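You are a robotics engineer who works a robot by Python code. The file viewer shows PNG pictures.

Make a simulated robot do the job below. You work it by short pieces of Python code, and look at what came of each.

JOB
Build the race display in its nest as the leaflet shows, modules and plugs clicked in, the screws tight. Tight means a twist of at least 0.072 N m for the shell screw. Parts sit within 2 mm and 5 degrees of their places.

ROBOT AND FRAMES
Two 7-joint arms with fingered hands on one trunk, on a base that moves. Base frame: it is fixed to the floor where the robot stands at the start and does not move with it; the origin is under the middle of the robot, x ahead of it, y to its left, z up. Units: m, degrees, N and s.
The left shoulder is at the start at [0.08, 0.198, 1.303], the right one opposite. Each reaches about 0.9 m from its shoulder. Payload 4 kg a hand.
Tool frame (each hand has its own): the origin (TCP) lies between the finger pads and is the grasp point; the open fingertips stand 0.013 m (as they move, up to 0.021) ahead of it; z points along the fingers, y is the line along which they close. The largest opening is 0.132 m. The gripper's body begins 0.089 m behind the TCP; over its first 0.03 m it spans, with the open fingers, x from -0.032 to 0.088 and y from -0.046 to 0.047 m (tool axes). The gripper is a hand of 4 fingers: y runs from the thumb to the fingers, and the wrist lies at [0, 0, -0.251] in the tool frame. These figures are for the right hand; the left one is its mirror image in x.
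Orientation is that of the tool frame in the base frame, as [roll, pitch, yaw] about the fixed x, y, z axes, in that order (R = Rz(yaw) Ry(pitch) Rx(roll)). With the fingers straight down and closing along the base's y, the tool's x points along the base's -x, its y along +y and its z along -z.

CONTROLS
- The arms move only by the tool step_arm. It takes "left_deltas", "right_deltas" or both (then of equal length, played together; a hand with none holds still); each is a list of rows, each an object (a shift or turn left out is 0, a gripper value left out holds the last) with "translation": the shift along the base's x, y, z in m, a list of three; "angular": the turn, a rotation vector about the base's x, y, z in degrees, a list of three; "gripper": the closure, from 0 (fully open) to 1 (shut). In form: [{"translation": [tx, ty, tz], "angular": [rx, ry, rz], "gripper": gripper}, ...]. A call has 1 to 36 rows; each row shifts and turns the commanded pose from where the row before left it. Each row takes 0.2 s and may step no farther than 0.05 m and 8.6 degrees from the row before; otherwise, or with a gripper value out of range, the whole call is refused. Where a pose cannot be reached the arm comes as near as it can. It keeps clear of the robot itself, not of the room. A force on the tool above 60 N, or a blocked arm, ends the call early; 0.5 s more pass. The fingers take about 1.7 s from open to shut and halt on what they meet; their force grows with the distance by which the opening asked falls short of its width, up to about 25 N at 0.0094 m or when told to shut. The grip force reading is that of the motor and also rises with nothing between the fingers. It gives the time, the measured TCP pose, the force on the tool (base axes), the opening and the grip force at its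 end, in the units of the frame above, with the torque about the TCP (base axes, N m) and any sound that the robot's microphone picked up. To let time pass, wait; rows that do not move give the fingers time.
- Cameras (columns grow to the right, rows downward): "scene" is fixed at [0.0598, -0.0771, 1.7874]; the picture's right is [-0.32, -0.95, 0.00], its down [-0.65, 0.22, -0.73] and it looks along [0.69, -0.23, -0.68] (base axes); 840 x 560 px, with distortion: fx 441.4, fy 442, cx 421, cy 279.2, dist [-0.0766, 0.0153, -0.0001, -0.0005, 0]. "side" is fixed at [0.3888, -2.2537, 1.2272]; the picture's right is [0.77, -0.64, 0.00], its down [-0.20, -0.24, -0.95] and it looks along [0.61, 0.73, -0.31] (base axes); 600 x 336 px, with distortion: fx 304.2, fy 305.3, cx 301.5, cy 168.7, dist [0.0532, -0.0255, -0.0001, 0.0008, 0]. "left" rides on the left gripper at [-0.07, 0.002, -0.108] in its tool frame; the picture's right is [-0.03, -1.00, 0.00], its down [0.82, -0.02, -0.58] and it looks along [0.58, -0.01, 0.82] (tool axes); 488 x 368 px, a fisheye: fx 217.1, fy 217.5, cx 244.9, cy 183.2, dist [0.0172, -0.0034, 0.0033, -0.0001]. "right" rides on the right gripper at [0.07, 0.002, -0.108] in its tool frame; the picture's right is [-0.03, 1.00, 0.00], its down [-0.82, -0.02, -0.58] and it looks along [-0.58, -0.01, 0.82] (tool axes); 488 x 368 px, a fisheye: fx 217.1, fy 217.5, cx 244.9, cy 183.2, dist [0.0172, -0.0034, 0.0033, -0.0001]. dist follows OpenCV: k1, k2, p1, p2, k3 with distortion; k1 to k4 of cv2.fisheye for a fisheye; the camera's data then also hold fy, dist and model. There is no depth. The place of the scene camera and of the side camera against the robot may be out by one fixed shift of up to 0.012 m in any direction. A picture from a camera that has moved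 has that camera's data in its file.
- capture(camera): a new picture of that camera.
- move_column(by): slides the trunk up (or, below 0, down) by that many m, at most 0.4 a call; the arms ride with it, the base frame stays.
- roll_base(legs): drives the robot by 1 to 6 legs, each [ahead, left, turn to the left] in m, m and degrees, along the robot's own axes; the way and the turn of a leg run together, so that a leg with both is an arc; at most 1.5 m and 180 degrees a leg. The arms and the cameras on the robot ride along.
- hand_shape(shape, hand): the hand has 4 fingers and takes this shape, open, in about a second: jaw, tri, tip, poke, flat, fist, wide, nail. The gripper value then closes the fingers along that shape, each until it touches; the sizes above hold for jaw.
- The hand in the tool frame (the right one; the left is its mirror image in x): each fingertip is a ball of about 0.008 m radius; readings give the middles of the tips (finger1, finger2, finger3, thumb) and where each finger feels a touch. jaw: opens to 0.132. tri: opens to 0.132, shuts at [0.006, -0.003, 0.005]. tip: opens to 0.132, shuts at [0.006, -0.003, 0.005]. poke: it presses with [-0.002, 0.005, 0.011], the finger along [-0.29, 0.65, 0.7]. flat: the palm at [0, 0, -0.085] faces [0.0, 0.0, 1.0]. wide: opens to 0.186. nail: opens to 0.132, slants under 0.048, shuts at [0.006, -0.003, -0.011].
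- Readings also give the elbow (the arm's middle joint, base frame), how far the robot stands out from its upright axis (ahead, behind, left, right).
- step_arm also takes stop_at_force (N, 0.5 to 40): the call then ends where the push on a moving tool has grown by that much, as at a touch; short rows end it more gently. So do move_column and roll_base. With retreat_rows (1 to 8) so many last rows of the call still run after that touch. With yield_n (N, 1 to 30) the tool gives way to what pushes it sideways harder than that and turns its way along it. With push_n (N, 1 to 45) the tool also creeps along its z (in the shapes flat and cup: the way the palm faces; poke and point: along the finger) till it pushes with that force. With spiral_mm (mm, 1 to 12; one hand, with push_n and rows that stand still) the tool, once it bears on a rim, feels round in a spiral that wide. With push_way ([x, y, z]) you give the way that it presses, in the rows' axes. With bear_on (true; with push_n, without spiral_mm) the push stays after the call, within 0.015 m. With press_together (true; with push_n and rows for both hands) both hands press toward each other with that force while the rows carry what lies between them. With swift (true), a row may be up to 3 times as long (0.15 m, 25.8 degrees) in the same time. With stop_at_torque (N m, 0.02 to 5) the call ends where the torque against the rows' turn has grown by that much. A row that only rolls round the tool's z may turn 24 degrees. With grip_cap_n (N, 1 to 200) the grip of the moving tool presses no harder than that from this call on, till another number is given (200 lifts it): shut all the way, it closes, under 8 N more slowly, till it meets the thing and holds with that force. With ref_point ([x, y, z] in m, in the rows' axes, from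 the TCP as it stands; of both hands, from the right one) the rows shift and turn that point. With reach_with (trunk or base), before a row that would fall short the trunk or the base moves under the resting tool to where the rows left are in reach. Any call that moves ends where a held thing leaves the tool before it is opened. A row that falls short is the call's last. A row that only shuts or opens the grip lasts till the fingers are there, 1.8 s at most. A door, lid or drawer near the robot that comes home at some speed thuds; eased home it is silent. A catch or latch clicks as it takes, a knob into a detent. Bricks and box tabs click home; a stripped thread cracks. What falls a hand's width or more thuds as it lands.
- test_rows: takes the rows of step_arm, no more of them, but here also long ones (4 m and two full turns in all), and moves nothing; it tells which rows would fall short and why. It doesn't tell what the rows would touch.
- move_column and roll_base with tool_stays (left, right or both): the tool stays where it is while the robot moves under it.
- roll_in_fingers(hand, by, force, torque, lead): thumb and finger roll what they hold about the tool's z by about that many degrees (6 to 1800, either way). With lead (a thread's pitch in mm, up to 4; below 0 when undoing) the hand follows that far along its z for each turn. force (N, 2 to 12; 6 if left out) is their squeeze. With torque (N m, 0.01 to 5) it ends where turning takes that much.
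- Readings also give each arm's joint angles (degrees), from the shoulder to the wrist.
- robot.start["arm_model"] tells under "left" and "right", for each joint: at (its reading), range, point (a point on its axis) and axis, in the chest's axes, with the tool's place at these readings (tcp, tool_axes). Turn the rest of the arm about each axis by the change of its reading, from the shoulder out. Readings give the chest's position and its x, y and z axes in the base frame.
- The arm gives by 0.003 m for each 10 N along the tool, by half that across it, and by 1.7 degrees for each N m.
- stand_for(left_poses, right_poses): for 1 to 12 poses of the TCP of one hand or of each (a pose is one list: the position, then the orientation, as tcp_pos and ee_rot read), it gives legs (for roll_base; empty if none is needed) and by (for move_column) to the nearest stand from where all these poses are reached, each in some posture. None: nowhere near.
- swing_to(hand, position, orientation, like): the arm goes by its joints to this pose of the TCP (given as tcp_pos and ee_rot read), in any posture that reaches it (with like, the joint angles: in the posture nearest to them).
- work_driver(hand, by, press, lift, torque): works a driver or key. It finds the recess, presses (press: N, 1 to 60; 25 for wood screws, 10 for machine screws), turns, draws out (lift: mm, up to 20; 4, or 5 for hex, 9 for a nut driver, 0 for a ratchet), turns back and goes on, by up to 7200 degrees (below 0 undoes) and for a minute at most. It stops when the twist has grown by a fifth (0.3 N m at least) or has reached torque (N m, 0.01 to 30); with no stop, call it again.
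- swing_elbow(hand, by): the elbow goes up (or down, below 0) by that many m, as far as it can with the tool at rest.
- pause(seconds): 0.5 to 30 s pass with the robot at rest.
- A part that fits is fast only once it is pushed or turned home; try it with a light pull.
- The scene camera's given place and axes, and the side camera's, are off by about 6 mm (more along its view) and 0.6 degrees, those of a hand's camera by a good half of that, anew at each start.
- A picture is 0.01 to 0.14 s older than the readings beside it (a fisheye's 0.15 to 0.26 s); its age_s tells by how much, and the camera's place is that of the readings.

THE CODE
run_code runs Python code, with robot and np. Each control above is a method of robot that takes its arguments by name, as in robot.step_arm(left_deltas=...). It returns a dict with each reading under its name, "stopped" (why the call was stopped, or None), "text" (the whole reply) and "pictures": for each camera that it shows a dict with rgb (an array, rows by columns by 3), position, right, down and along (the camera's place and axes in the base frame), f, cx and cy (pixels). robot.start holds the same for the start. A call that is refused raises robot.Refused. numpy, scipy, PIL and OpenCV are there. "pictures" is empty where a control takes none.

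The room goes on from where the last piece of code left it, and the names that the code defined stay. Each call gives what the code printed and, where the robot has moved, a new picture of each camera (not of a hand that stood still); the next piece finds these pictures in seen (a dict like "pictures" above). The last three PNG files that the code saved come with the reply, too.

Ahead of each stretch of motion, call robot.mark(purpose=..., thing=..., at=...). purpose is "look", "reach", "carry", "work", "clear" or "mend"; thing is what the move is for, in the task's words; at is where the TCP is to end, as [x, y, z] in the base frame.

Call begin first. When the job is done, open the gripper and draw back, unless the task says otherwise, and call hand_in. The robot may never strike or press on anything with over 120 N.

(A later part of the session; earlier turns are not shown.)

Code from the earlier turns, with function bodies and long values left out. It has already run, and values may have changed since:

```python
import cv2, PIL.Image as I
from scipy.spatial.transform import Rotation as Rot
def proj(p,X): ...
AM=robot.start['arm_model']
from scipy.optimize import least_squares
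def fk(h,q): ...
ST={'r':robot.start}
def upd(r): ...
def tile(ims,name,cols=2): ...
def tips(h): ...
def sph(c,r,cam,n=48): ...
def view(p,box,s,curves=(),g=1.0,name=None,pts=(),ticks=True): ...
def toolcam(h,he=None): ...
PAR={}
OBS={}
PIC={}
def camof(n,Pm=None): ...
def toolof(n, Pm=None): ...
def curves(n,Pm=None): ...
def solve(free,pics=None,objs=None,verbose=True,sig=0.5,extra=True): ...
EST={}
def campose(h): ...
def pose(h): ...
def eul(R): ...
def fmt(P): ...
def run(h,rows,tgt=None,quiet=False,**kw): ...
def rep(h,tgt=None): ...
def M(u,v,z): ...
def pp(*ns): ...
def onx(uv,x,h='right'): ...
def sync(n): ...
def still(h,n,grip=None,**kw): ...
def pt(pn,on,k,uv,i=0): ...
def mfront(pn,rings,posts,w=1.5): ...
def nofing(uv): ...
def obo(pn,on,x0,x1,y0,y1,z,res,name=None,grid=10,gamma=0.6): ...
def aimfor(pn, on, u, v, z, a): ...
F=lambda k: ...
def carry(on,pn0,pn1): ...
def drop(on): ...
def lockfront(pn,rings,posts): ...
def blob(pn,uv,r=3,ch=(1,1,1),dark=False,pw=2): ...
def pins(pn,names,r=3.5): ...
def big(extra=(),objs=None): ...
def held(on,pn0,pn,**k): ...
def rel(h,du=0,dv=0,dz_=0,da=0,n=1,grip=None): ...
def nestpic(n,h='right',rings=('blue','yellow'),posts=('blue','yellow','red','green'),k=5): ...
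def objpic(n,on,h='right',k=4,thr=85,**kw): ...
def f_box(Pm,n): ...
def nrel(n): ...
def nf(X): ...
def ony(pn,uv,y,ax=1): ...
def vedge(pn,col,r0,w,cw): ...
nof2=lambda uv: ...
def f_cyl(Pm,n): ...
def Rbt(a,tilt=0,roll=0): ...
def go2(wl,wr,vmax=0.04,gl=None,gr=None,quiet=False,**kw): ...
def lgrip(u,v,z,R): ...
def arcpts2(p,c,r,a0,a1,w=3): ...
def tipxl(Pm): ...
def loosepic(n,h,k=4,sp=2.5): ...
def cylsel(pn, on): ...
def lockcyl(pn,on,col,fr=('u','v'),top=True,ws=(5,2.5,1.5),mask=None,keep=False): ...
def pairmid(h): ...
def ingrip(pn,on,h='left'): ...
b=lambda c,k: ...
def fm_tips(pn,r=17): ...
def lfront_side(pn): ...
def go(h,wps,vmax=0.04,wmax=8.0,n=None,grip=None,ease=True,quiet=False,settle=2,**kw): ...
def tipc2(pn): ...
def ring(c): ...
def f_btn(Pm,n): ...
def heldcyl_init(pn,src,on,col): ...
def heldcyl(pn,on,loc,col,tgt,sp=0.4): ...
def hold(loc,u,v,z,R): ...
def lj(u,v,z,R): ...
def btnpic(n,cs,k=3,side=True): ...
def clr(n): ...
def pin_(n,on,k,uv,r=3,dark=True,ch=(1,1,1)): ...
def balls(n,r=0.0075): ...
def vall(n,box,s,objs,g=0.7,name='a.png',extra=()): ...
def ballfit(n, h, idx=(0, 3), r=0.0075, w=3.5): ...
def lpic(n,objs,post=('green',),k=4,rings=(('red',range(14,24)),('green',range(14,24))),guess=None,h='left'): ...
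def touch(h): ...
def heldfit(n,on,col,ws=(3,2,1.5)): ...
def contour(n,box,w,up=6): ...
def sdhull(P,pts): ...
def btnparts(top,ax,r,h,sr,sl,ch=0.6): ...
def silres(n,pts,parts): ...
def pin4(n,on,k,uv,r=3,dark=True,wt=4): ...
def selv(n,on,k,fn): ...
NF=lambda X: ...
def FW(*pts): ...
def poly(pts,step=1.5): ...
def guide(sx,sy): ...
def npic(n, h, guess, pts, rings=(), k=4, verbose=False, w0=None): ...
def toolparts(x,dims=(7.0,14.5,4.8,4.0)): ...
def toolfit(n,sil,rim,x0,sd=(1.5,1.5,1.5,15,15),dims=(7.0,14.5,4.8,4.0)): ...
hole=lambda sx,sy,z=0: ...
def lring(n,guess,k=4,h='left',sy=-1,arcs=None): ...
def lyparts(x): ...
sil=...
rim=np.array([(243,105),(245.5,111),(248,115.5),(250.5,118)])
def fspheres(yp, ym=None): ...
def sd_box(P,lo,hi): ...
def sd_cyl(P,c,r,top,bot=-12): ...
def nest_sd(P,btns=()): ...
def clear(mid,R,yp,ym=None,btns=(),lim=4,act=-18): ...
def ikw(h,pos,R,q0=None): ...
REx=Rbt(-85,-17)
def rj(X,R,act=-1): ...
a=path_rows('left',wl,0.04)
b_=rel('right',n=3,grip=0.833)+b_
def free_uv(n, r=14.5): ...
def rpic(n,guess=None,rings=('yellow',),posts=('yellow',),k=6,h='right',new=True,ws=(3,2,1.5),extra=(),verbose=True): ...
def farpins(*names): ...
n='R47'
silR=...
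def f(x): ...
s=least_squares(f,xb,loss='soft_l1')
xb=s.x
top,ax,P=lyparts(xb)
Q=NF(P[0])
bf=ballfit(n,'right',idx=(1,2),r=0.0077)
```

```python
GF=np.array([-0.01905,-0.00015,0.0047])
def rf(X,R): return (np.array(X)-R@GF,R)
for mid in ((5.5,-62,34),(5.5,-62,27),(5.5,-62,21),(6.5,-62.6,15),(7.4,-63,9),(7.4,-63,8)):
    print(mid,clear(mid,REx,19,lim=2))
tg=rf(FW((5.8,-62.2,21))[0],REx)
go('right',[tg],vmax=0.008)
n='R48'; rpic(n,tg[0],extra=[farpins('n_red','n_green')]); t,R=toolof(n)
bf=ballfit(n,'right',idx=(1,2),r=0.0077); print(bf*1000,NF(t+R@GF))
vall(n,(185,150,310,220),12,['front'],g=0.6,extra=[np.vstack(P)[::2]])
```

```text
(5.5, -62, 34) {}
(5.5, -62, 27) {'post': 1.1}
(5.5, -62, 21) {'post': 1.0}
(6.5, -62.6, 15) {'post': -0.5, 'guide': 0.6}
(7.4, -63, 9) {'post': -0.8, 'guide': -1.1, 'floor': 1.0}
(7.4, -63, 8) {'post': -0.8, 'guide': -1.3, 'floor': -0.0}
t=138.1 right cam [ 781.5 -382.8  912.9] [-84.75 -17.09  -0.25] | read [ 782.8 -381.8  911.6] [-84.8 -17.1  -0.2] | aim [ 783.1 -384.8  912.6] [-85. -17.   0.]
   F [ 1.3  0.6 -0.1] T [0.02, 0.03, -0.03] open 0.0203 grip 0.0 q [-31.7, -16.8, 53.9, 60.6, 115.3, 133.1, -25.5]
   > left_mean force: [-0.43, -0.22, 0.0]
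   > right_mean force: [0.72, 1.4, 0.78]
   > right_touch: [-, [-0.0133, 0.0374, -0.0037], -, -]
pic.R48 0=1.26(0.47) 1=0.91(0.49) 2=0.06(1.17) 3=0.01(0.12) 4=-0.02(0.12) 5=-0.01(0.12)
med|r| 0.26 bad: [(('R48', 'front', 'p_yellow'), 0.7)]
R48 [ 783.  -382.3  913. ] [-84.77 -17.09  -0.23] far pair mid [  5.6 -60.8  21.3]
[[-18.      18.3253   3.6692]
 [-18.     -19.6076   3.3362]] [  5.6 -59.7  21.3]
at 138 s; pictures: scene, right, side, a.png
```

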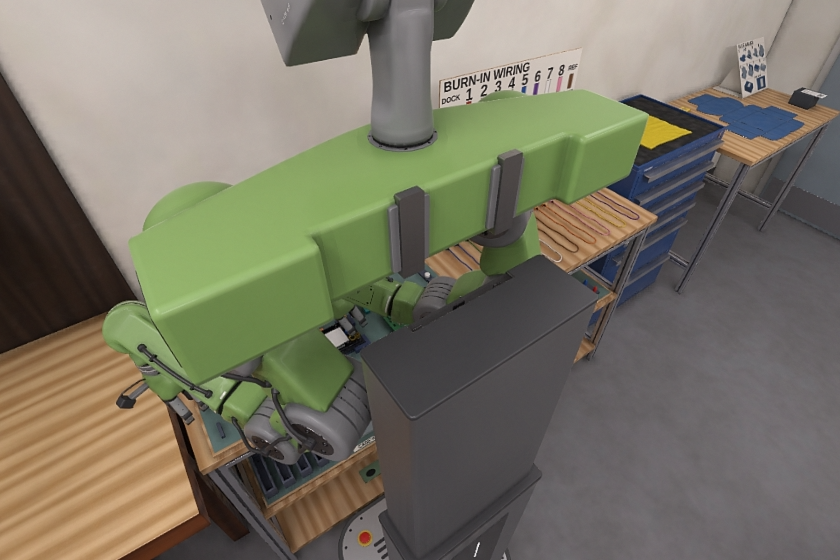

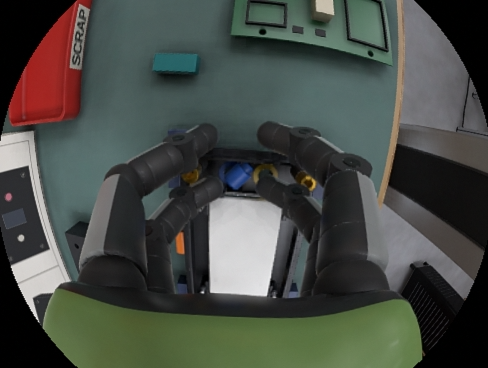

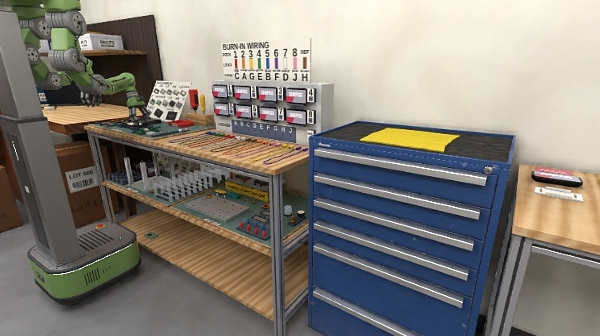

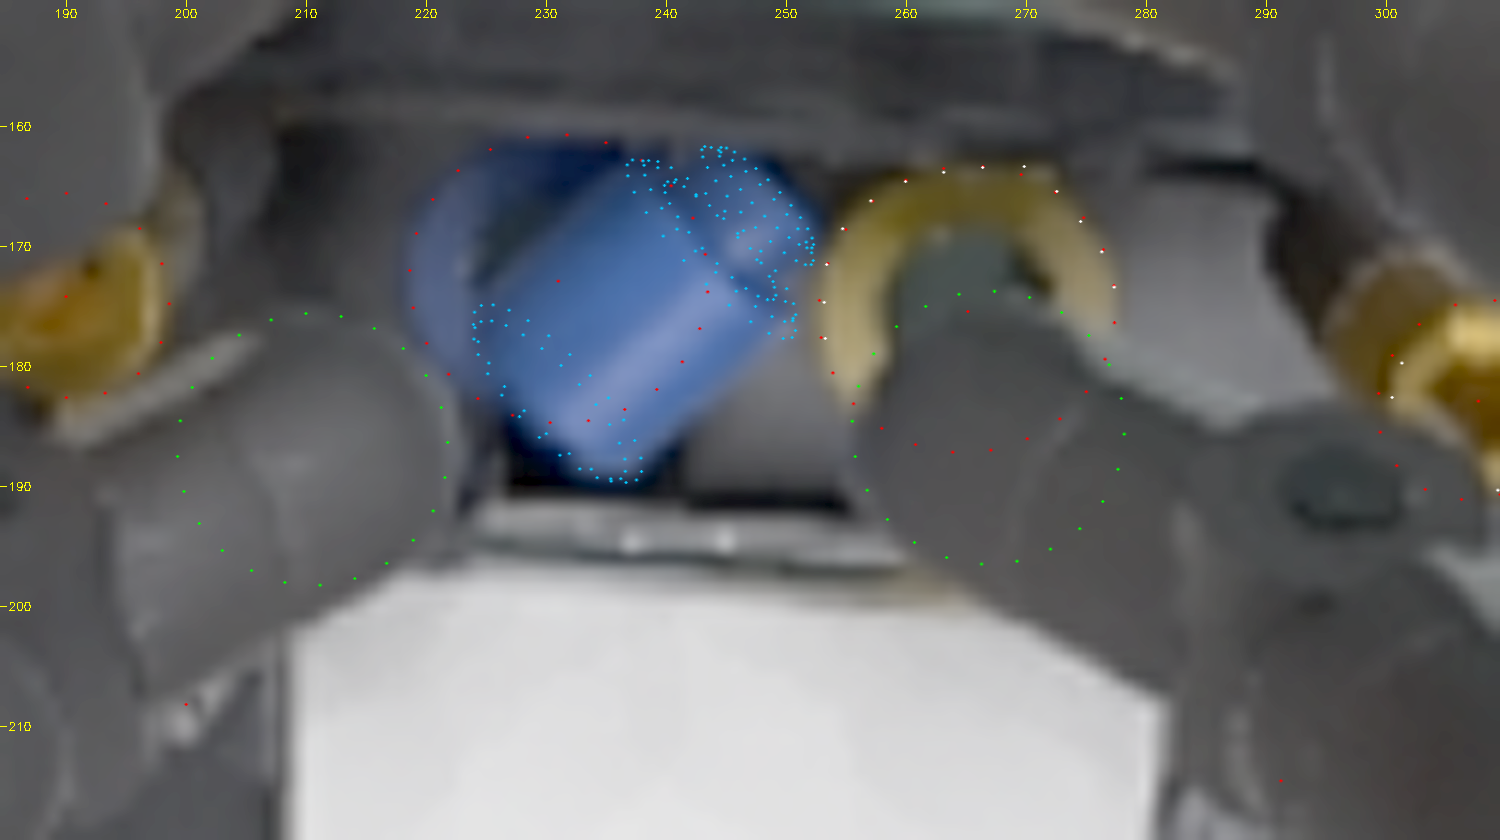

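```python
print('touch in nest',NF(t+R@np.array([-0.0133,0.0374,-0.0037])))
print(tips('right')*1000)
for xx in (-0.009,-0.011):
    print(onx([(296.5,190.5),(181,192)],xx,'right'))
print(onx([(304,131),(177.5,137.5),(350.5,162)],0.027,'right'))
q=toolcam('right'); S=fspheres(19)
cs=[sph(s_[:3]*1e-3,s_[3]*1e-3,q['position'],24) for s_ in S[S[:,0]<0][::2]]
qq=dict(q); qq['rgb']=PIC['R48']['rgb']; qq.pop('hand',None)
view(qq,(130,150,360,270),7,[np.vstack(cs),np.array([[-0.0133,0.0374,-0.0037]])],g=0.55,name='a.png')
```

```text
touch in nest [-31.4 -66.5  31.2]
[[ 18.3  19.2   5.5]
 [-17.6  18.    5.3]
 [-17.6 -19.3   4.5]
 [ 18.5 -18.4   5.1]]
[[ -9.      33.6152 -12.3904]
 [ -9.     -34.0777 -11.7674]]
[[-11.      34.345   -9.7975]
 [-11.     -35.138   -9.1581]]
[[ 27.      34.134  -10.9957]
 [ 27.     -28.1699 -15.1954]
 [ 27.      46.0785 -41.8676]]
at 138 s; pictures: a.png
```

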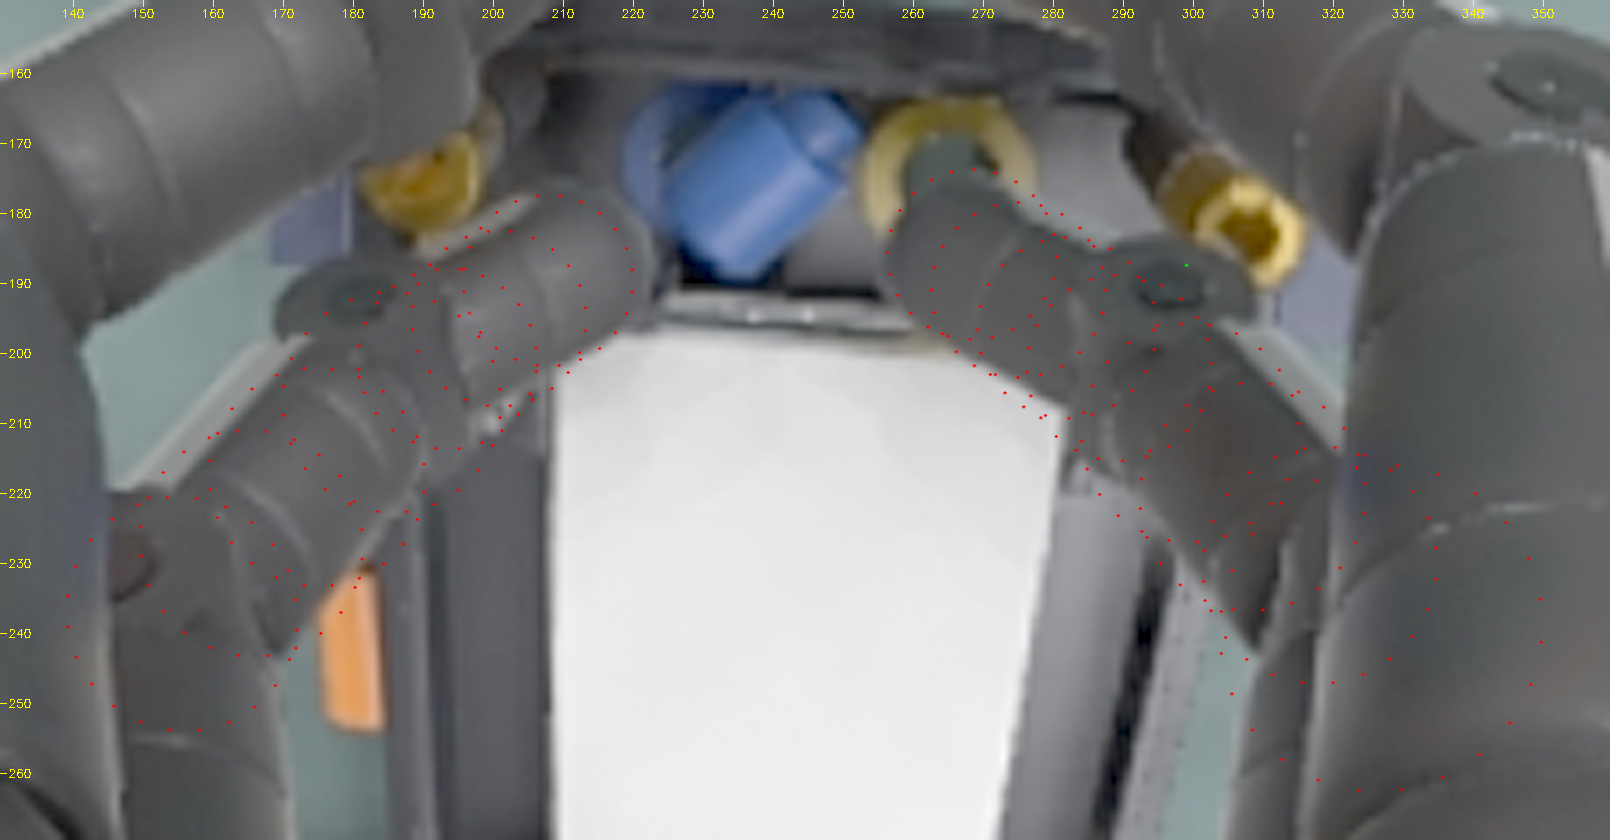

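```python
def fspheres(yp,ym=None):
    out=[]; ym=yp if ym is None else ym
    for x,y in ((-18,yp),(18,ym)):
        dy=np.interp(y,[8,13,19,35,74],[17.5,16.5,15,10,-4]); D=np.array([y+dy,5-np.sqrt(22**2-dy**2)]); Pp=np.array([np.interp(y,[8,20,35,74],[41,46,51,60]),np.interp(y,[8,74],[-40,-49])]); T=np.array([y,5.])
        for sg in (1,-1):
            for f in np.linspace(0,0.9,8): p=T+(D-T)*f; out.append((x,sg*p[0],p[1],8))
            for f in np.linspace(0,0.9,9): p=D+(Pp-D)*f; out.append((x,sg*p[0],p[1],9.2))
            out.append((x,sg*Pp[0],Pp[1],11))
    return np.array(out)
print('now',clear((5.6,-60.3,21.3),Rbt(-84.8,-17.1),18.7,lim=3))
res=[]
for yaw in (-90,-88,-86,-84,-82):
  for lean in (-17,-20,-23,-26):
    for roll in (-4,0,4):
      for y in (-63.3,-62.5,-61.7):
        for z in (9.5,):
            c=clear((7.5,y,z),Rbt(yaw,lean,roll),18.7,lim=9); res.append((min(c.values()),yaw,lean,roll,y,z,{k:v for k,v in c.items() if v<1}))
for r_ in sorted(res,key=lambda r:-r[0])[:14]: print(r_)
```

```text
now {'post': 0.1, 'guide': 2.3}
(-0.9, -90, -23, 4, -61.7, 9.5, {'post': -0.8, 'guide': -0.9, 'floor': 0.3})
(-0.9, -88, -23, 4, -62.5, 9.5, {'post': -0.8, 'guide': -0.9, 'floor': 0.3})
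(-1.1, -88, -17, 4, -61.7, 9.5, {'post': -0.8, 'guide': -1.1, 'floor': 0.3})
(-1.1, -88, -20, 4, -62.5, 9.5, {'post': -1.1, 'guide': -0.6, 'floor': 0.3})
(-1.2, -90, -20, 4, -61.7, 9.5, {'post': -1.2, 'guide': -0.6, 'floor': 0.3})
(-1.2, -90, -26, 4, -62.5, 9.5, {'post': -1.2, 'guide': -0.6, 'floor': 0.3})
(-1.2, -90, -26, 4, -61.7, 9.5, {'post': -0.5, 'guide': -1.2, 'floor': 0.3})
(-1.2, -88, -26, 4, -63.3, 9.5, {'post': -1.2, 'guide': -0.6, 'floor': 0.3})
(-1.3, -90, -26, 0, -61.7, 9.5, {'post': -1.3, 'guide': -1.1})
(-1.3, -88, -17, 0, -61.7, 9.5, {'post': -1.3, 'guide': -1.0})
(-1.3, -88, -20, 0, -61.7, 9.5, {'post': -1.0, 'guide': -1.3})
(-1.3, -88, -26, 0, -62.5, 9.5, {'post': -1.3, 'guide': -1.2})
(-1.3, -88, -26, 4, -62.5, 9.5, {'post': -0.5, 'guide': -1.3, 'floor': 0.3})
(-1.3, -86, -17, 0, -62.5, 9.5, {'post': -1.3, 'guide': -1.0})
at 138 s; pictures: none, as the robot has not moved
```

```python
REx=Rbt(-87.5,-21,1)
w1=rf(FW((7.0,-61.2,19))[0],REx); tg=rf(FW((7.5,-62.3,9.5))[0],REx)
print(clear((7,-61.2,19),REx,18.7),clear((7.5,-62.3,9.5),REx,18.7))
robot.mark(purpose='mend',thing='blue button',at=tg[0].tolist())
go('right',[w1,tg],vmax=0.003,wmax=2.5,stop_at_force=7)
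n='R49'; rpic(n,tg[0],posts=(),extra=[farpins('n_red','n_green')]); t,R=toolof(n)
print(tips('right')*1000,NF(t+R@GF))
vall(n,(185,150,310,220),12,['front'],g=0.6,extra=[np.vstack(P)[::2]])
```

```text
{'post': 0.1, 'guide': 2.0} {'post': -1.1, 'guide': -1.1, 'stack': 3.0, 'lip': 2.6, 'floor': 1.2}
t=140.3 right cam [ 784.9 -383.1  902.1] [-87.31 -20.84   1.06] | read [ 782.9 -381.4  902.6] [-87.2 -20.7   1. ] | aim [ 784.  -384.2  902.3] [-87.5 -21.    1. ]
   F [-0.4  3.8  0.9] T [0.0, 0.07, 0.03] open 0.0203 grip 0.1 q [-33.5, -14.4, 51.4, 58.4, 112.5, 132.4, -21.2]
   > left_mean force: [0.03, 0.04, 0.22]
   > right_mean force: [-1.61, 3.21, 1.6]
   > right_touch: [-, [-0.0116, 0.0402, -0.0063], [-0.0137, -0.0253, 0.0018], -]
pic.R49 0=-0.79(0.51) 1=0.07(0.46) 2=0.10(1.47) 3=0.00(0.12) 4=0.01(0.12) 5=0.00(0.12)
med|r| 0.19 bad: []
R49 [ 784.2 -382.8  902.2] [-87.3  -20.83   1.05] far pair mid [  7.6 -62.    9.6]
[[ 18.3  19.2   5.5]
 [-18.8  18.    5.6]
 [-17.2 -18.1   4.9]
 [ 18.5 -18.4   5.1]] [  7.6 -60.9   9.5]
at 140 s; pictures: scene, right, side, a.png
```

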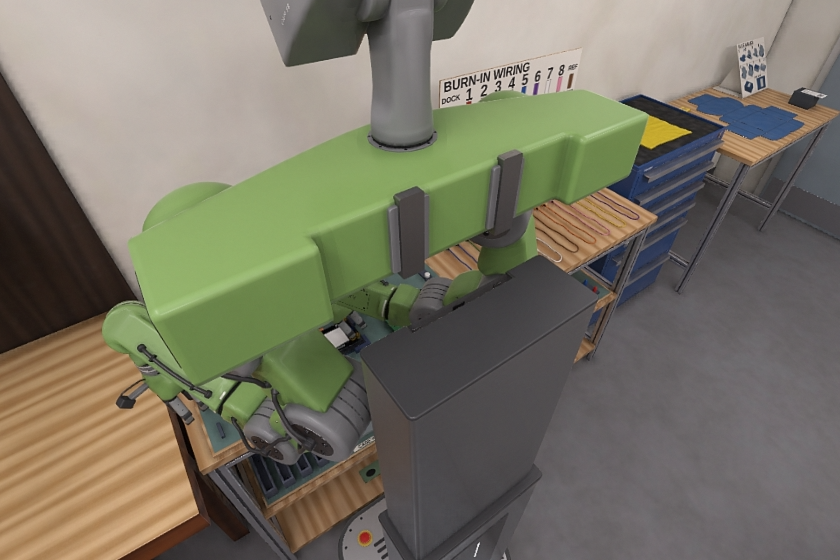

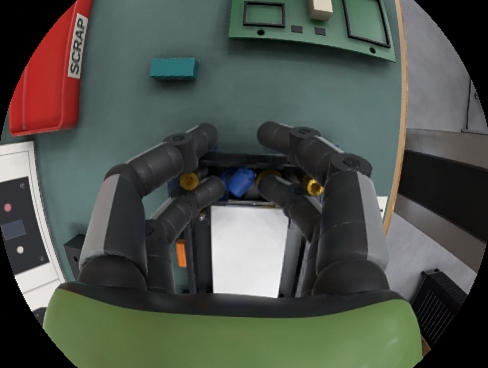

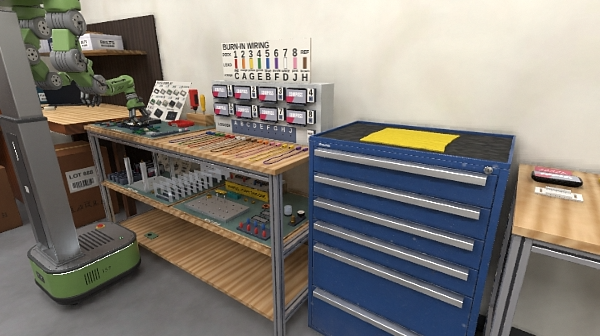

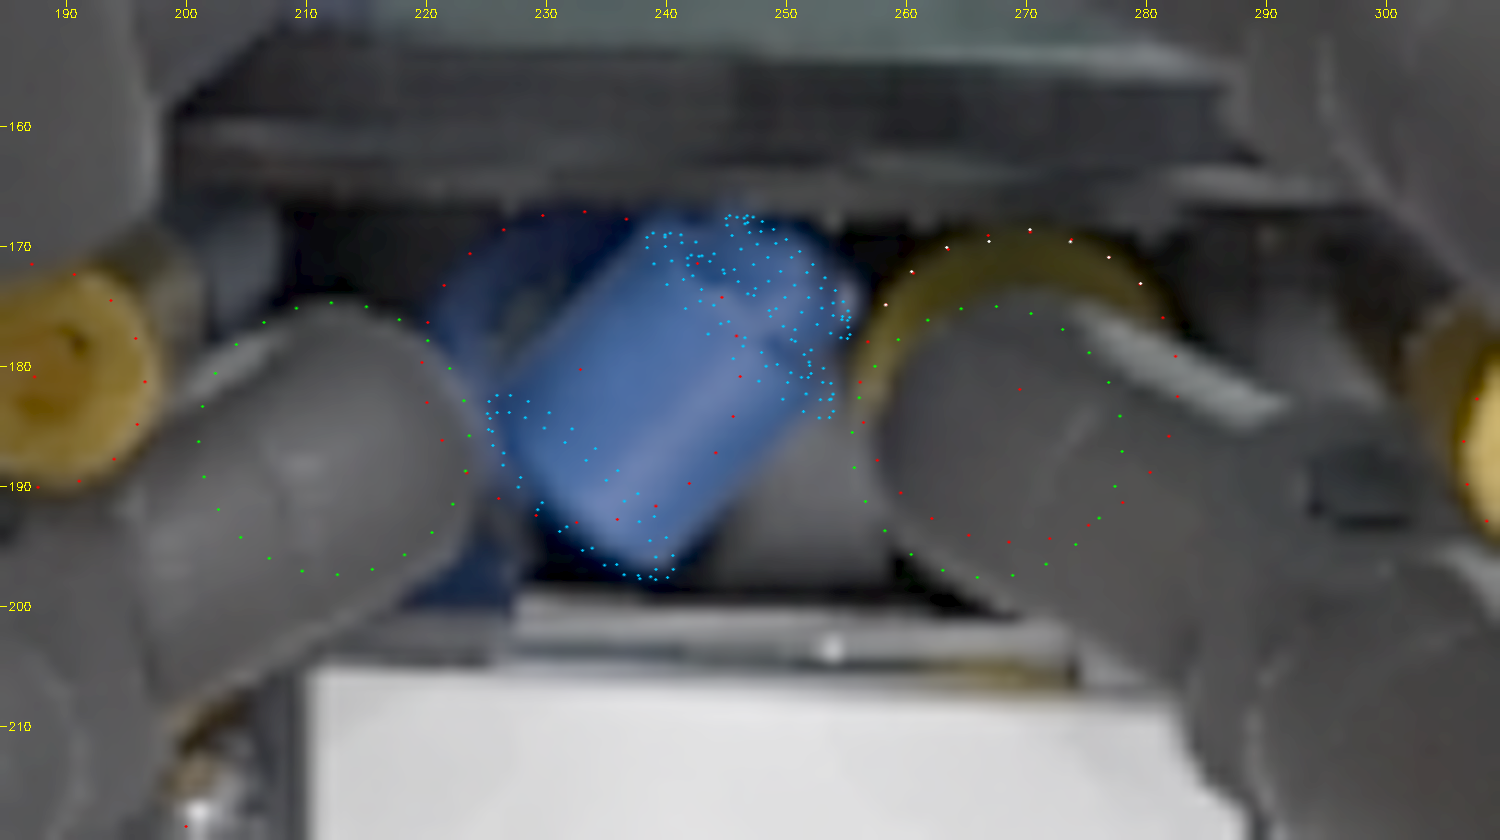

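```python
run('right',rel('right',0,-0.5,-0.9,n=1,grip=1.0)+rel('right',n=1,grip=1.0),grip_cap_n=4,quiet=True)
still('right',2,grip=1.0)
n='R50'; rpic(n,tg[0],posts=(),extra=[farpins('n_red','n_green')]); t,R=toolof(n)
print(tips('right')*1000,NF(t+R@GF))
vall(n,(185,150,310,220),12,['front'],g=0.6,extra=[np.vstack(P)[::2]])
```

```text
t=141.8 right cam [ 782.  -385.4  900.5] [-87.19 -20.78   0.96] | read [ 782.8 -384.3  900.4] [-87.1 -20.8   1. ]
   F [0.2 3.3 0.9] T [0.02, 0.02, 0.08] open 0.0019 grip 4.4 q [-33.5, -14.6, 51.3, 58.7, 112.7, 132.1, -21.1]
   > left_mean force: [0.07, 0.24, 0.05]
   > right_mean force: [-1.1, 3.1, 0.93]
   > right_touch: [-, [-0.0186, 0.0076, 0.0081], [-0.0173, -0.0158, 0.004], -]
pic.R50 0=0.90(0.58) 1=1.74(0.46) 2=0.12(1.47) 3=0.03(0.12) 4=-0.01(0.12) 5=-0.01(0.12)
med|r| 0.13 bad: []
R50 [ 783.4 -383.9  900.7] [-87.21 -20.76   0.98] far pair mid [  6.8 -63.1   8.1]
[[ 18.5   7.5   4.8]
 [-17.1  13.    5. ]
 [-17.5 -15.9   5.9]
 [ 18.8  -4.5   5.1]] [  6.9 -62.    8. ]
at 142 s; pictures: scene, right, side, a.png
```

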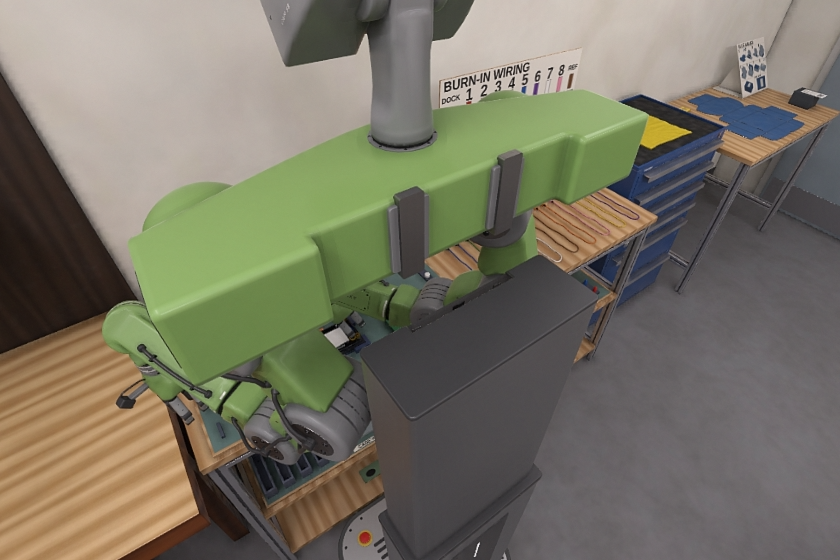

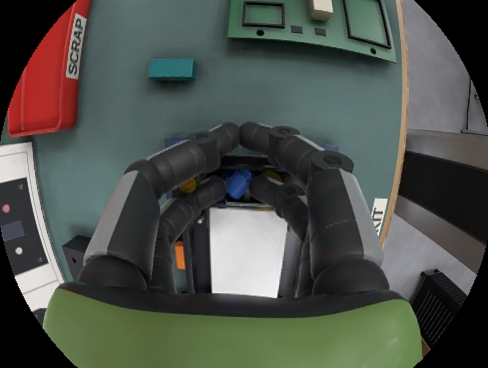

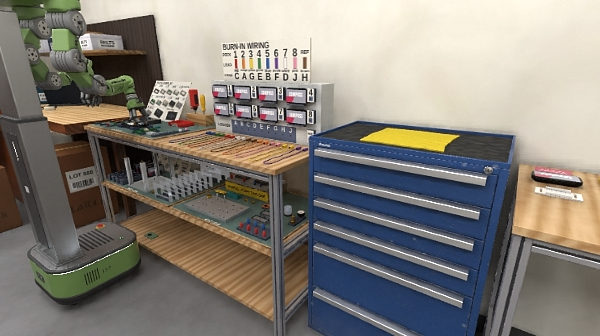

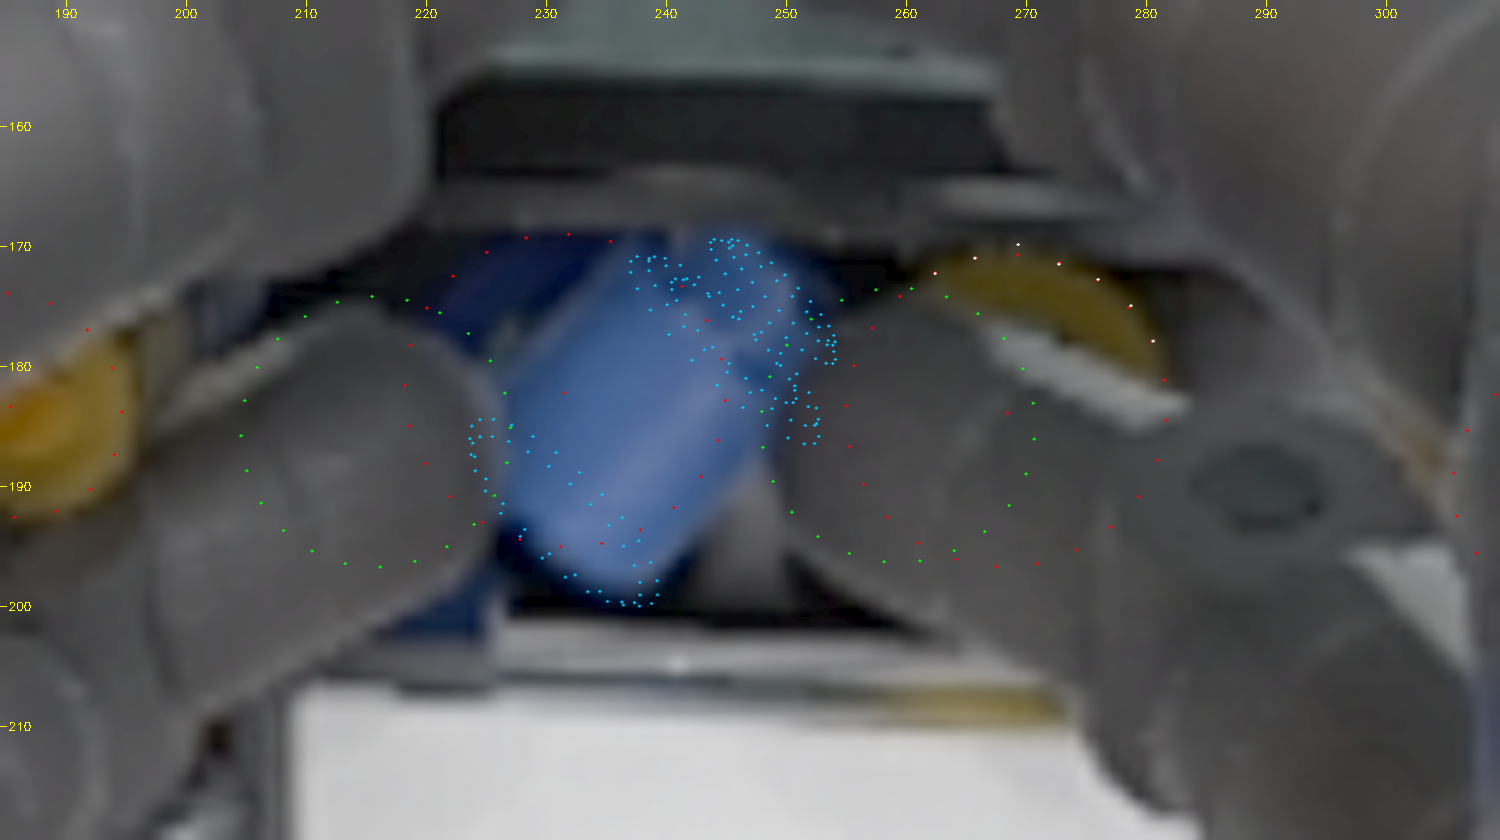

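```python
t0=pose('right')[0]
run('right',rel('right',-0.8,1.3,3.5,n=2)+rel('right',n=2))
n='R51'; rpic(n,t0+M(-0.8,1.3,3.5),posts=(),extra=[farpins('n_red','n_green')]); t,R=toolof(n)
print(tips('right')*1000,NF(t+R@GF))
tile([view(camof('R50'),(205,160,275,210),13,g=0.6),view(camof(n),(205,160,275,210),13,g=0.6)],'a.png')
```

```text
t=142.7 right cam [ 783.3 -383.7  906.2] [-87.15 -20.88   1.04] | read [ 782.8 -383.3  905.1] [-87.2 -20.9   1.1]
   F [-0.2  0.6  2.2] T [0.05, 0.01, 0.04] open 0.0001 grip 3.6 q [-33.6, -14.8, 52.0, 58.6, 112.1, 132.9, -21.6]
   > left_mean force: [0.07, 0.19, -0.26]
   > right_mean force: [0.15, 0.01, 1.33]
   > right_touch: [-, [-0.0196, 0.0043, 0.0101], [-0.0208, -0.0064, 0.0088], -]
pic.R51 0=0.77(0.49) 1=-0.07(0.47) 2=-0.12(1.46) 3=-0.00(0.12) 4=-0.01(0.12) 5=-0.00(0.12)
med|r| 0.24 bad: []
R51 [ 784.1 -384.   906.1] [-87.16 -20.89   1.05] far pair mid [  7.4 -63.2  13.4]
[[ 18.5   7.5   4.8]
 [-18.    6.    4.3]
 [-18.5 -11.    3.4]
 [ 18.8  -4.5   5.1]] [  7.5 -62.1  13.3]
at 143 s; pictures: scene, right, side, a.png
```

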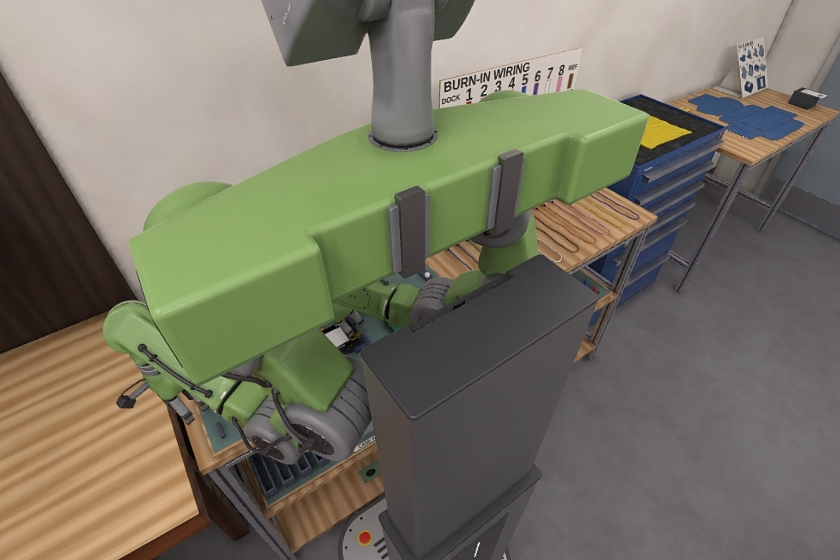

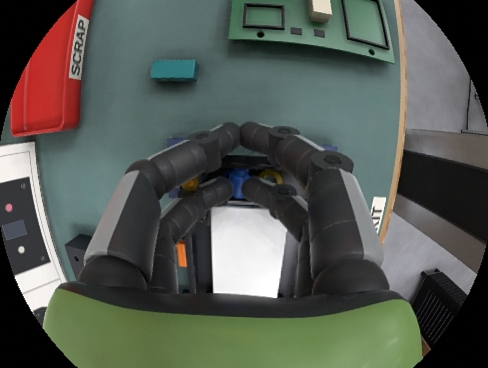

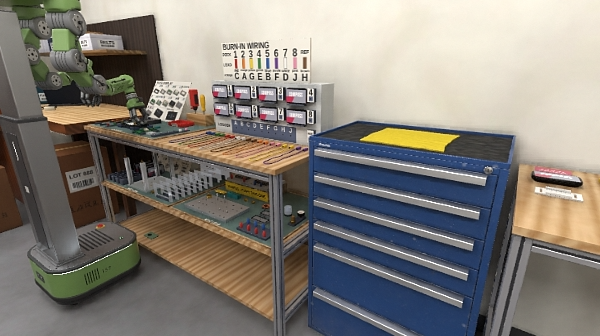

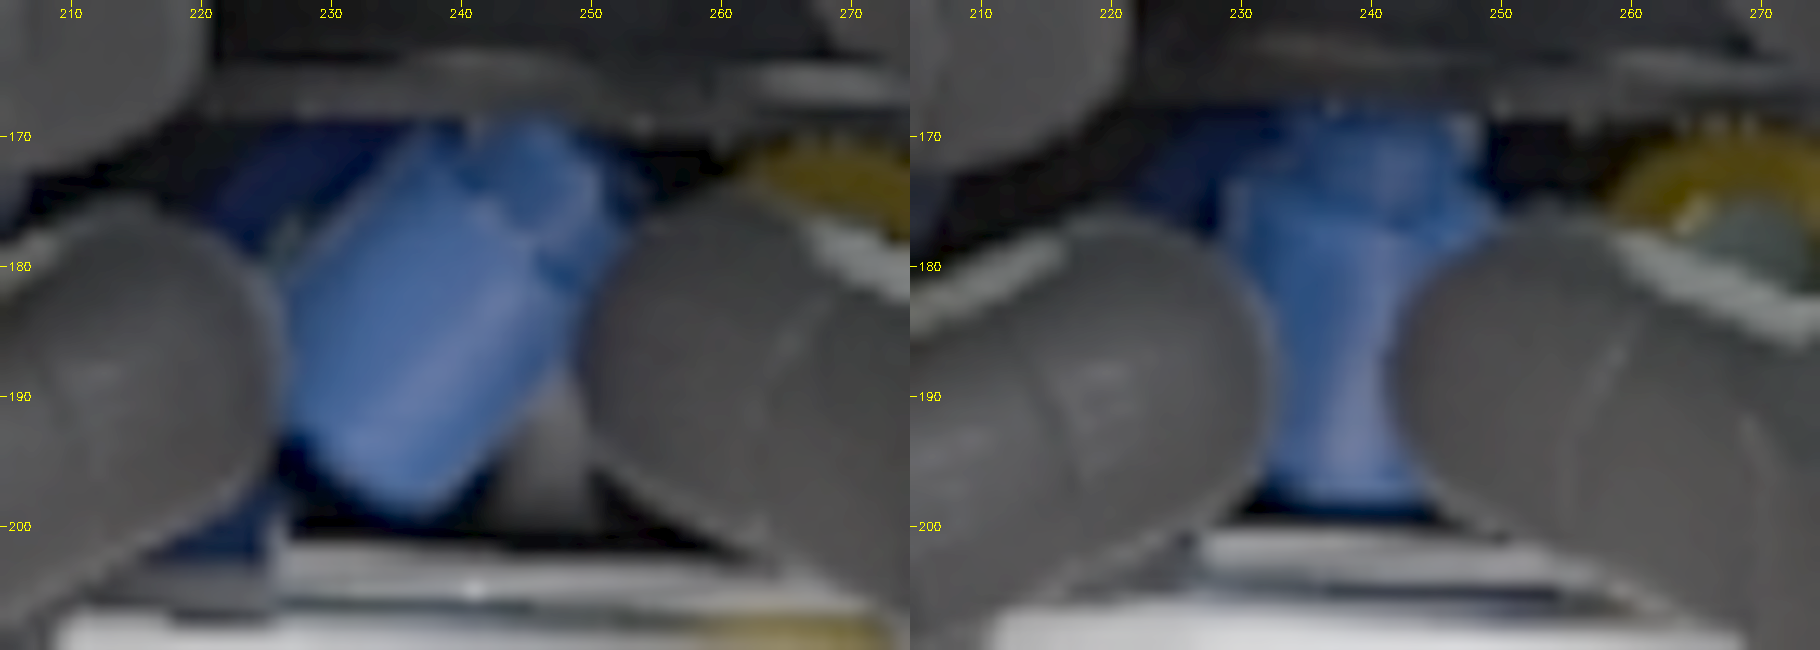

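```python
for lean in (-25,-30,-35,-40,-45):
    print(lean,[clear((0,y,8.2),Rbt(-90,lean),yp,lim=2.5) for y in (-64,-65.5) for yp in (18,)], clear((0,-65,8.2),Rbt(-90,lean),13.5,7,lim=2.5))
def ikm(h,pos,R,dzs=(0,),tries=8):
    r=ST['r']; ch=np.array(r['chest position']); CA=np.array(r['chest axes']); rg=np.array(AM[h]['range']); best=None; q00=np.array(r[h+'_joint angles']); rs=np.random.RandomState(0)
    for dzz in dzs:
        p=CA@(pos-ch-[0,0,dzz]); Rt=CA@R; mid=rg.mean(1); hw=(rg[:,1]-rg[:,0])/2
        def f(q):
            x,Rq,_=fk(h,q); m=np.minimum(q-rg[:,0],rg[:,1]-q); return np.r_[(x-p)*1000,Rot.from_matrix(Rq@Rt.T).as_rotvec()*300,np.maximum(25-m,0)*0.01,(q-q00)*0.0005]
        s=least_squares(f,np.clip(q00,rg[:,0]+1,rg[:,1]-1),bounds=(rg[:,0],rg[:,1])); e=np.linalg.norm(s.fun[:6]); m=np.minimum(s.x-rg[:,0],rg[:,1]-s.x)
        print('   dz',dzz,np.round(s.x).astype(int).tolist(),'err',round(e,1),'margin',round(m.min(),1),'j',m.argmin()+1)
for nm,X,Rr,G in (('pick',(777,-371,890),Rbt(-90,-38),GF),('stand right edge',(885,-295,911),Rbt(-90,45),GF),('stand right edge -70',(885,-295,911),Rbt(-70,45),GF),('stand right edge -110',(875,-295,911),Rbt(-115,45),GF),
                  ('stand near edge',(867,-155,911),Rbt(180,45),GF),('B2 near edge pick',(870,-155,907),Rbt(0,-50),-GF*[1,1,-1]),('B2 holder',(814,-146,885),Rbt(180,40),-GF*[1,1,-1]),('B2 holder',(814,-146,885),Rbt(-140,40),-GF*[1,1,-1])):
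    print(nm); ikm('right',M(*X)-Rr@G,Rr,(0,-0.15))
```

```text
-25 [{'post': -1.8, 'guide': 0.3, 'floor': 0.2}, {'post': -3.2, 'guide': 1.6, 'lip': 1.6, 'floor': 0.2}] {'post': -1.9, 'guide': 1.2, 'lip': 2.2, 'floor': 0.2}
-30 [{'post': -0.6, 'pin': 2.4, 'guide': -0.6, 'floor': 0.2}, {'post': -2.0, 'guide': 0.7, 'lip': 1.6, 'floor': 0.2}] {'post': -0.9, 'guide': 0.2, 'lip': 2.2, 'floor': 0.2}
-35 [{'post': 0.6, 'pin': 0.7, 'guide': -1.5, 'stack': 1.8, 'floor': 0.2}, {'post': -0.9, 'pin': 2.1, 'guide': -0.2, 'lip': 1.6, 'floor': 0.2}] {'post': 0.1, 'pin': 1.2, 'guide': -1.0, 'stack': 1.8, 'lip': 2.2, 'floor': 0.2}
-40 [{'post': 1.5, 'pin': -0.9, 'guide': -2.3, 'stack': 0.9, 'floor': 0.2}, {'post': 0.2, 'pin': 0.2, 'guide': -1.2, 'stack': 2.1, 'lip': 1.6, 'floor': 0.2}] {'post': 1.0, 'pin': -0.7, 'guide': -2.1, 'stack': 0.6, 'lip': 2.2, 'floor': 0.2}
-45 [{'post': 2.1, 'pin': -2.8, 'guide': -3.3, 'stack': -0.1, 'floor': 0.2}, {'post': 0.8, 'pin': -1.7, 'guide': -2.3, 'stack': 1.1, 'lip': 1.6, 'floor': 0.2}] {'post': 1.8, 'pin': -2.6, 'guide': -3.3, 'stack': -0.6, 'lip': 2.2, 'floor': 0.2}
pick
   dz 0 [-40, -4, 54, 34, 97, 139, -16] err 0.0 margin 24.9 j 6
   dz -0.15 [-40, -13, 94, 14, 75, 162, -42] err 0.0 margin 0.6 j 3
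stand right edge
   dz 0 [-6, 26, -12, 91, 164, 133, -37] err 93.0 margin 0.0 j 5
   dz -0.15 [-4, 30, -12, 104, 164, 149, -36] err 30.2 margin 0.0 j 5
stand right edge -70
   dz 0 [-5, 35, -12, 71, 164, 139, -63] err 63.8 margin 0.0 j 5
   dz -0.15 [-4, 30, 5, 75, 163, 154, -62] err 0.0 margin 0.7 j 5
stand right edge -110
   dz 0 [-18, 11, -12, 112, 164, 104, 15] err 97.4 margin 0.0 j 5
   dz -0.15 [-10, 17, -12, 125, 164, 129, 4] err 39.4 margin 0.0 j 5
stand near edge
   dz 0 [-57, 4, 23, 62, 117, 79, 134] err 0.0 margin 38.4 j 7
   dz -0.15 [-57, 1, 35, 78, 110, 105, 107] err 0.0 margin 49.7 j 1
B2 near edge pick
   dz 0 [-59, -1, 36, 47, 112, 72, -35] err 0.0 margin 45.3 j 4
   dz -0.15 [-59, -10, 56, 59, 110, 93, -60] err 0.0 margin 39.3 j 3
B2 holder
   dz 0 [-59, 4, 24, 63, 120, 86, 129] err 0.0 margin 42.6 j 7
   dz -0.15 [-59, 2, 36, 78, 110, 113, 103] err 0.0 margin 48.2 j 1
B2 holder
   dz 0 [-47, 6, -1, 93, 156, 68, 79] err 0.0 margin 7.8 j 5
   dz -0.15 [-47, 10, 3, 112, 144, 103, 63] err 0.0 margin 20.4 j 5
at 143 s; pictures: none, as the robot has not moved
```

```python
def minH(yaw,lean,roll,yp,btns=(),tol=0.0,xy=(12.86,-63.5),ym=None):
    for H in np.arange(10,34,0.5):
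        ok=True
        for dh in (0,3,6,10,15):
            c=clear((xy[0],xy[1],H+dh),Rbt(yaw,lean,roll),yp,ym or yp,btns,lim=9)
            if min(c.values(),default=9)<-tol: ok=False; break
        if ok: return H
    return 99
for btns in ((),((-12.86,-63.5),)):
    print('neighbour' if btns else 'first')
    for lean in (0,-10,-20,-28):
        print(' lean',lean,[(yaw+90,minH(yaw,lean,0,13.5,btns,0.3,ym=7),minH(yaw,lean,0,16,btns,0.3)) for yaw in (-80,-75,-70,-65,-60,-50,-40,-20,0)])
```

```text
first
 lean 0 [(10, np.float64(33.5), 99), (15, np.float64(30.0), np.float64(32.0)), (20, np.float64(17.5), np.float64(18.5)), (25, np.float64(19.0), np.float64(19.5)), (30, np.float64(19.5), np.float64(20.5)), (40, np.float64(20.5), np.float64(21.0)), (50, np.float64(21.0), np.float64(21.0)), (70, np.float64(33.5), np.float64(21.0)), (90, 99, np.float64(20.5))]
 lean -10 [(10, np.float64(33.0), 99), (15, np.float64(15.0), np.float64(16.5)), (20, np.float64(17.5), np.float64(18.5)), (25, np.float64(19.0), np.float64(19.5)), (30, np.float64(19.5), np.float64(20.5)), (40, np.float64(20.5), np.float64(21.0)), (50, np.float64(25.5), np.float64(21.0)), (70, np.float64(29.0), np.float64(21.0)), (90, np.float64(30.0), np.float64(20.5))]
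 lean -20 [(10, np.float64(32.0), 99), (15, np.float64(16.0), np.float64(16.5)), (20, np.float64(17.5), np.float64(18.5)), (25, np.float64(19.0), np.float64(19.5)), (30, np.float64(19.5), np.float64(20.5)), (40, np.float64(20.5), np.float64(21.0)), (50, np.float64(24.0), np.float64(21.0)), (70, np.float64(25.5), np.float64(21.0)), (90, np.float64(26.0), np.float64(20.5))]
 lean -28 [(10, np.float64(14.5), 99), (15, np.float64(16.0), np.float64(17.0)), (20, np.float64(17.5), np.float64(18.5)), (25, np.float64(19.0), np.float64(19.5)), (30, np.float64(19.5), np.float64(20.5)), (40, np.float64(20.5), np.float64(21.0)), (50, np.float64(21.5), np.float64(21.0)), (70, np.float64(22.0), np.float64(21.0)), (90, np.float64(22.5), np.float64(20.5))]
neighbour
 lean 0 [(10, np.float64(33.5), 99), (15, np.float64(30.0), np.float64(32.0)), (20, np.float64(18.5), np.float64(20.5)), (25, np.float64(19.0), np.float64(19.5)), (30, np.float64(19.5), np.float64(20.5)), (40, np.float64(20.5), np.float64(21.0)), (50, np.float64(21.0), np.float64(21.0)), (70, np.float64(33.5), np.float64(21.0)), (90, 99, np.float64(20.5))]
 lean -10 [(10, np.float64(33.0), 99), (15, np.float64(19.5), np.float64(21.0)), (20, np.float64(18.5), np.float64(20.5)), (25, np.float64(19.0), np.float64(19.5)), (30, np.float64(19.5), np.float64(20.5)), (40, np.float64(20.5), np.float64(21.0)), (50, np.float64(25.5), np.float64(21.0)), (70, np.float64(29.0), np.float64(21.0)), (90, np.float64(30.0), np.float64(20.5))]
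 lean -20 [(10, np.float64(32.0), 99), (15, np.float64(19.5), np.float64(21.0)), (20, np.float64(19.0), np.float64(20.5)), (25, np.float64(19.0), np.float64(19.5)), (30, np.float64(19.5), np.float64(20.5)), (40, np.float64(20.5), np.float64(21.0)), (50, np.float64(24.0), np.float64(21.0)), (70, np.float64(25.5), np.float64(21.0)), (90, np.float64(26.0), np.float64(20.5))]
 lean -28 [(10, np.float64(20.0), 99), (15, np.float64(19.5), np.float64(21.0)), (20, np.float64(19.0), np.float64(20.5)), (25, np.float64(19.0), np.float64(19.5)), (30, np.float64(19.5), np.float64(20.5)), (40, np.float64(20.5), np.float64(21.0)), (50, np.float64(21.5), np.float64(21.0)), (70, np.float64(22.0), np.float64(21.0)), (90, np.float64(22.5), np.float64(20.5))]
at 143 s; pictures: none, as the robot has not moved
```

```python
t0,R0=pose('right')
robot.mark(purpose='mend',thing='blue button',at=(t0+M(-9,0,0)).tolist())
run('right',rel('right',-9,0.4,0,n=4)+rel('right',n=2))
n='R52'; rpic(n,t0+M(-9,0.4,0),rings=(),posts=('yellow','blue'),extra=[farpins('n_red','n_green')]); t,R=toolof(n)
print(tips('right')*1000,NF(t+R@GF))
vall(n,(175,150,310,220),11,['front'],g=0.6)
```

```text
t=144.1 right cam [ 772.6 -384.2  905.2] [-87.22 -20.97   0.99] | read [ 773.1 -384.   903.6] [-87.2 -20.8   1.1]
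   F [-0.1 -0.2  1.6] T [0.02, 0.06, 0.02] open 0.0001 grip 3.7 q [-34.4, -16.8, 52.8, 60.0, 111.7, 133.7, -21.4]
   > left_mean force: [0.13, 0.02, 0.02]
   > right_mean force: [0.72, 0.61, 1.35]
   > right_touch: [-, [-0.0207, 0.003, 0.0099], [-0.0209, -0.0074, 0.0094], -]
pic.R52 0=1.78(0.49) 1=0.28(1.18) 2=0.15(1.05) 3=0.00(0.12) 4=-0.02(0.12) 5=-0.01(0.12)
med|r| 0.29 bad: []
R52 [ 774.4 -384.4  905.4] [-87.24 -20.98   1.02] far pair mid [ -2.2 -63.7  12.7]
[[ 18.5   7.5   4.8]
 [-18.5   7.2   2.3]
 [-18.5 -11.    3.4]
 [ 18.8  -4.5   5.1]] [ -2.1 -62.6  12.6]
at 144 s; pictures: scene, right, side, a.png
```

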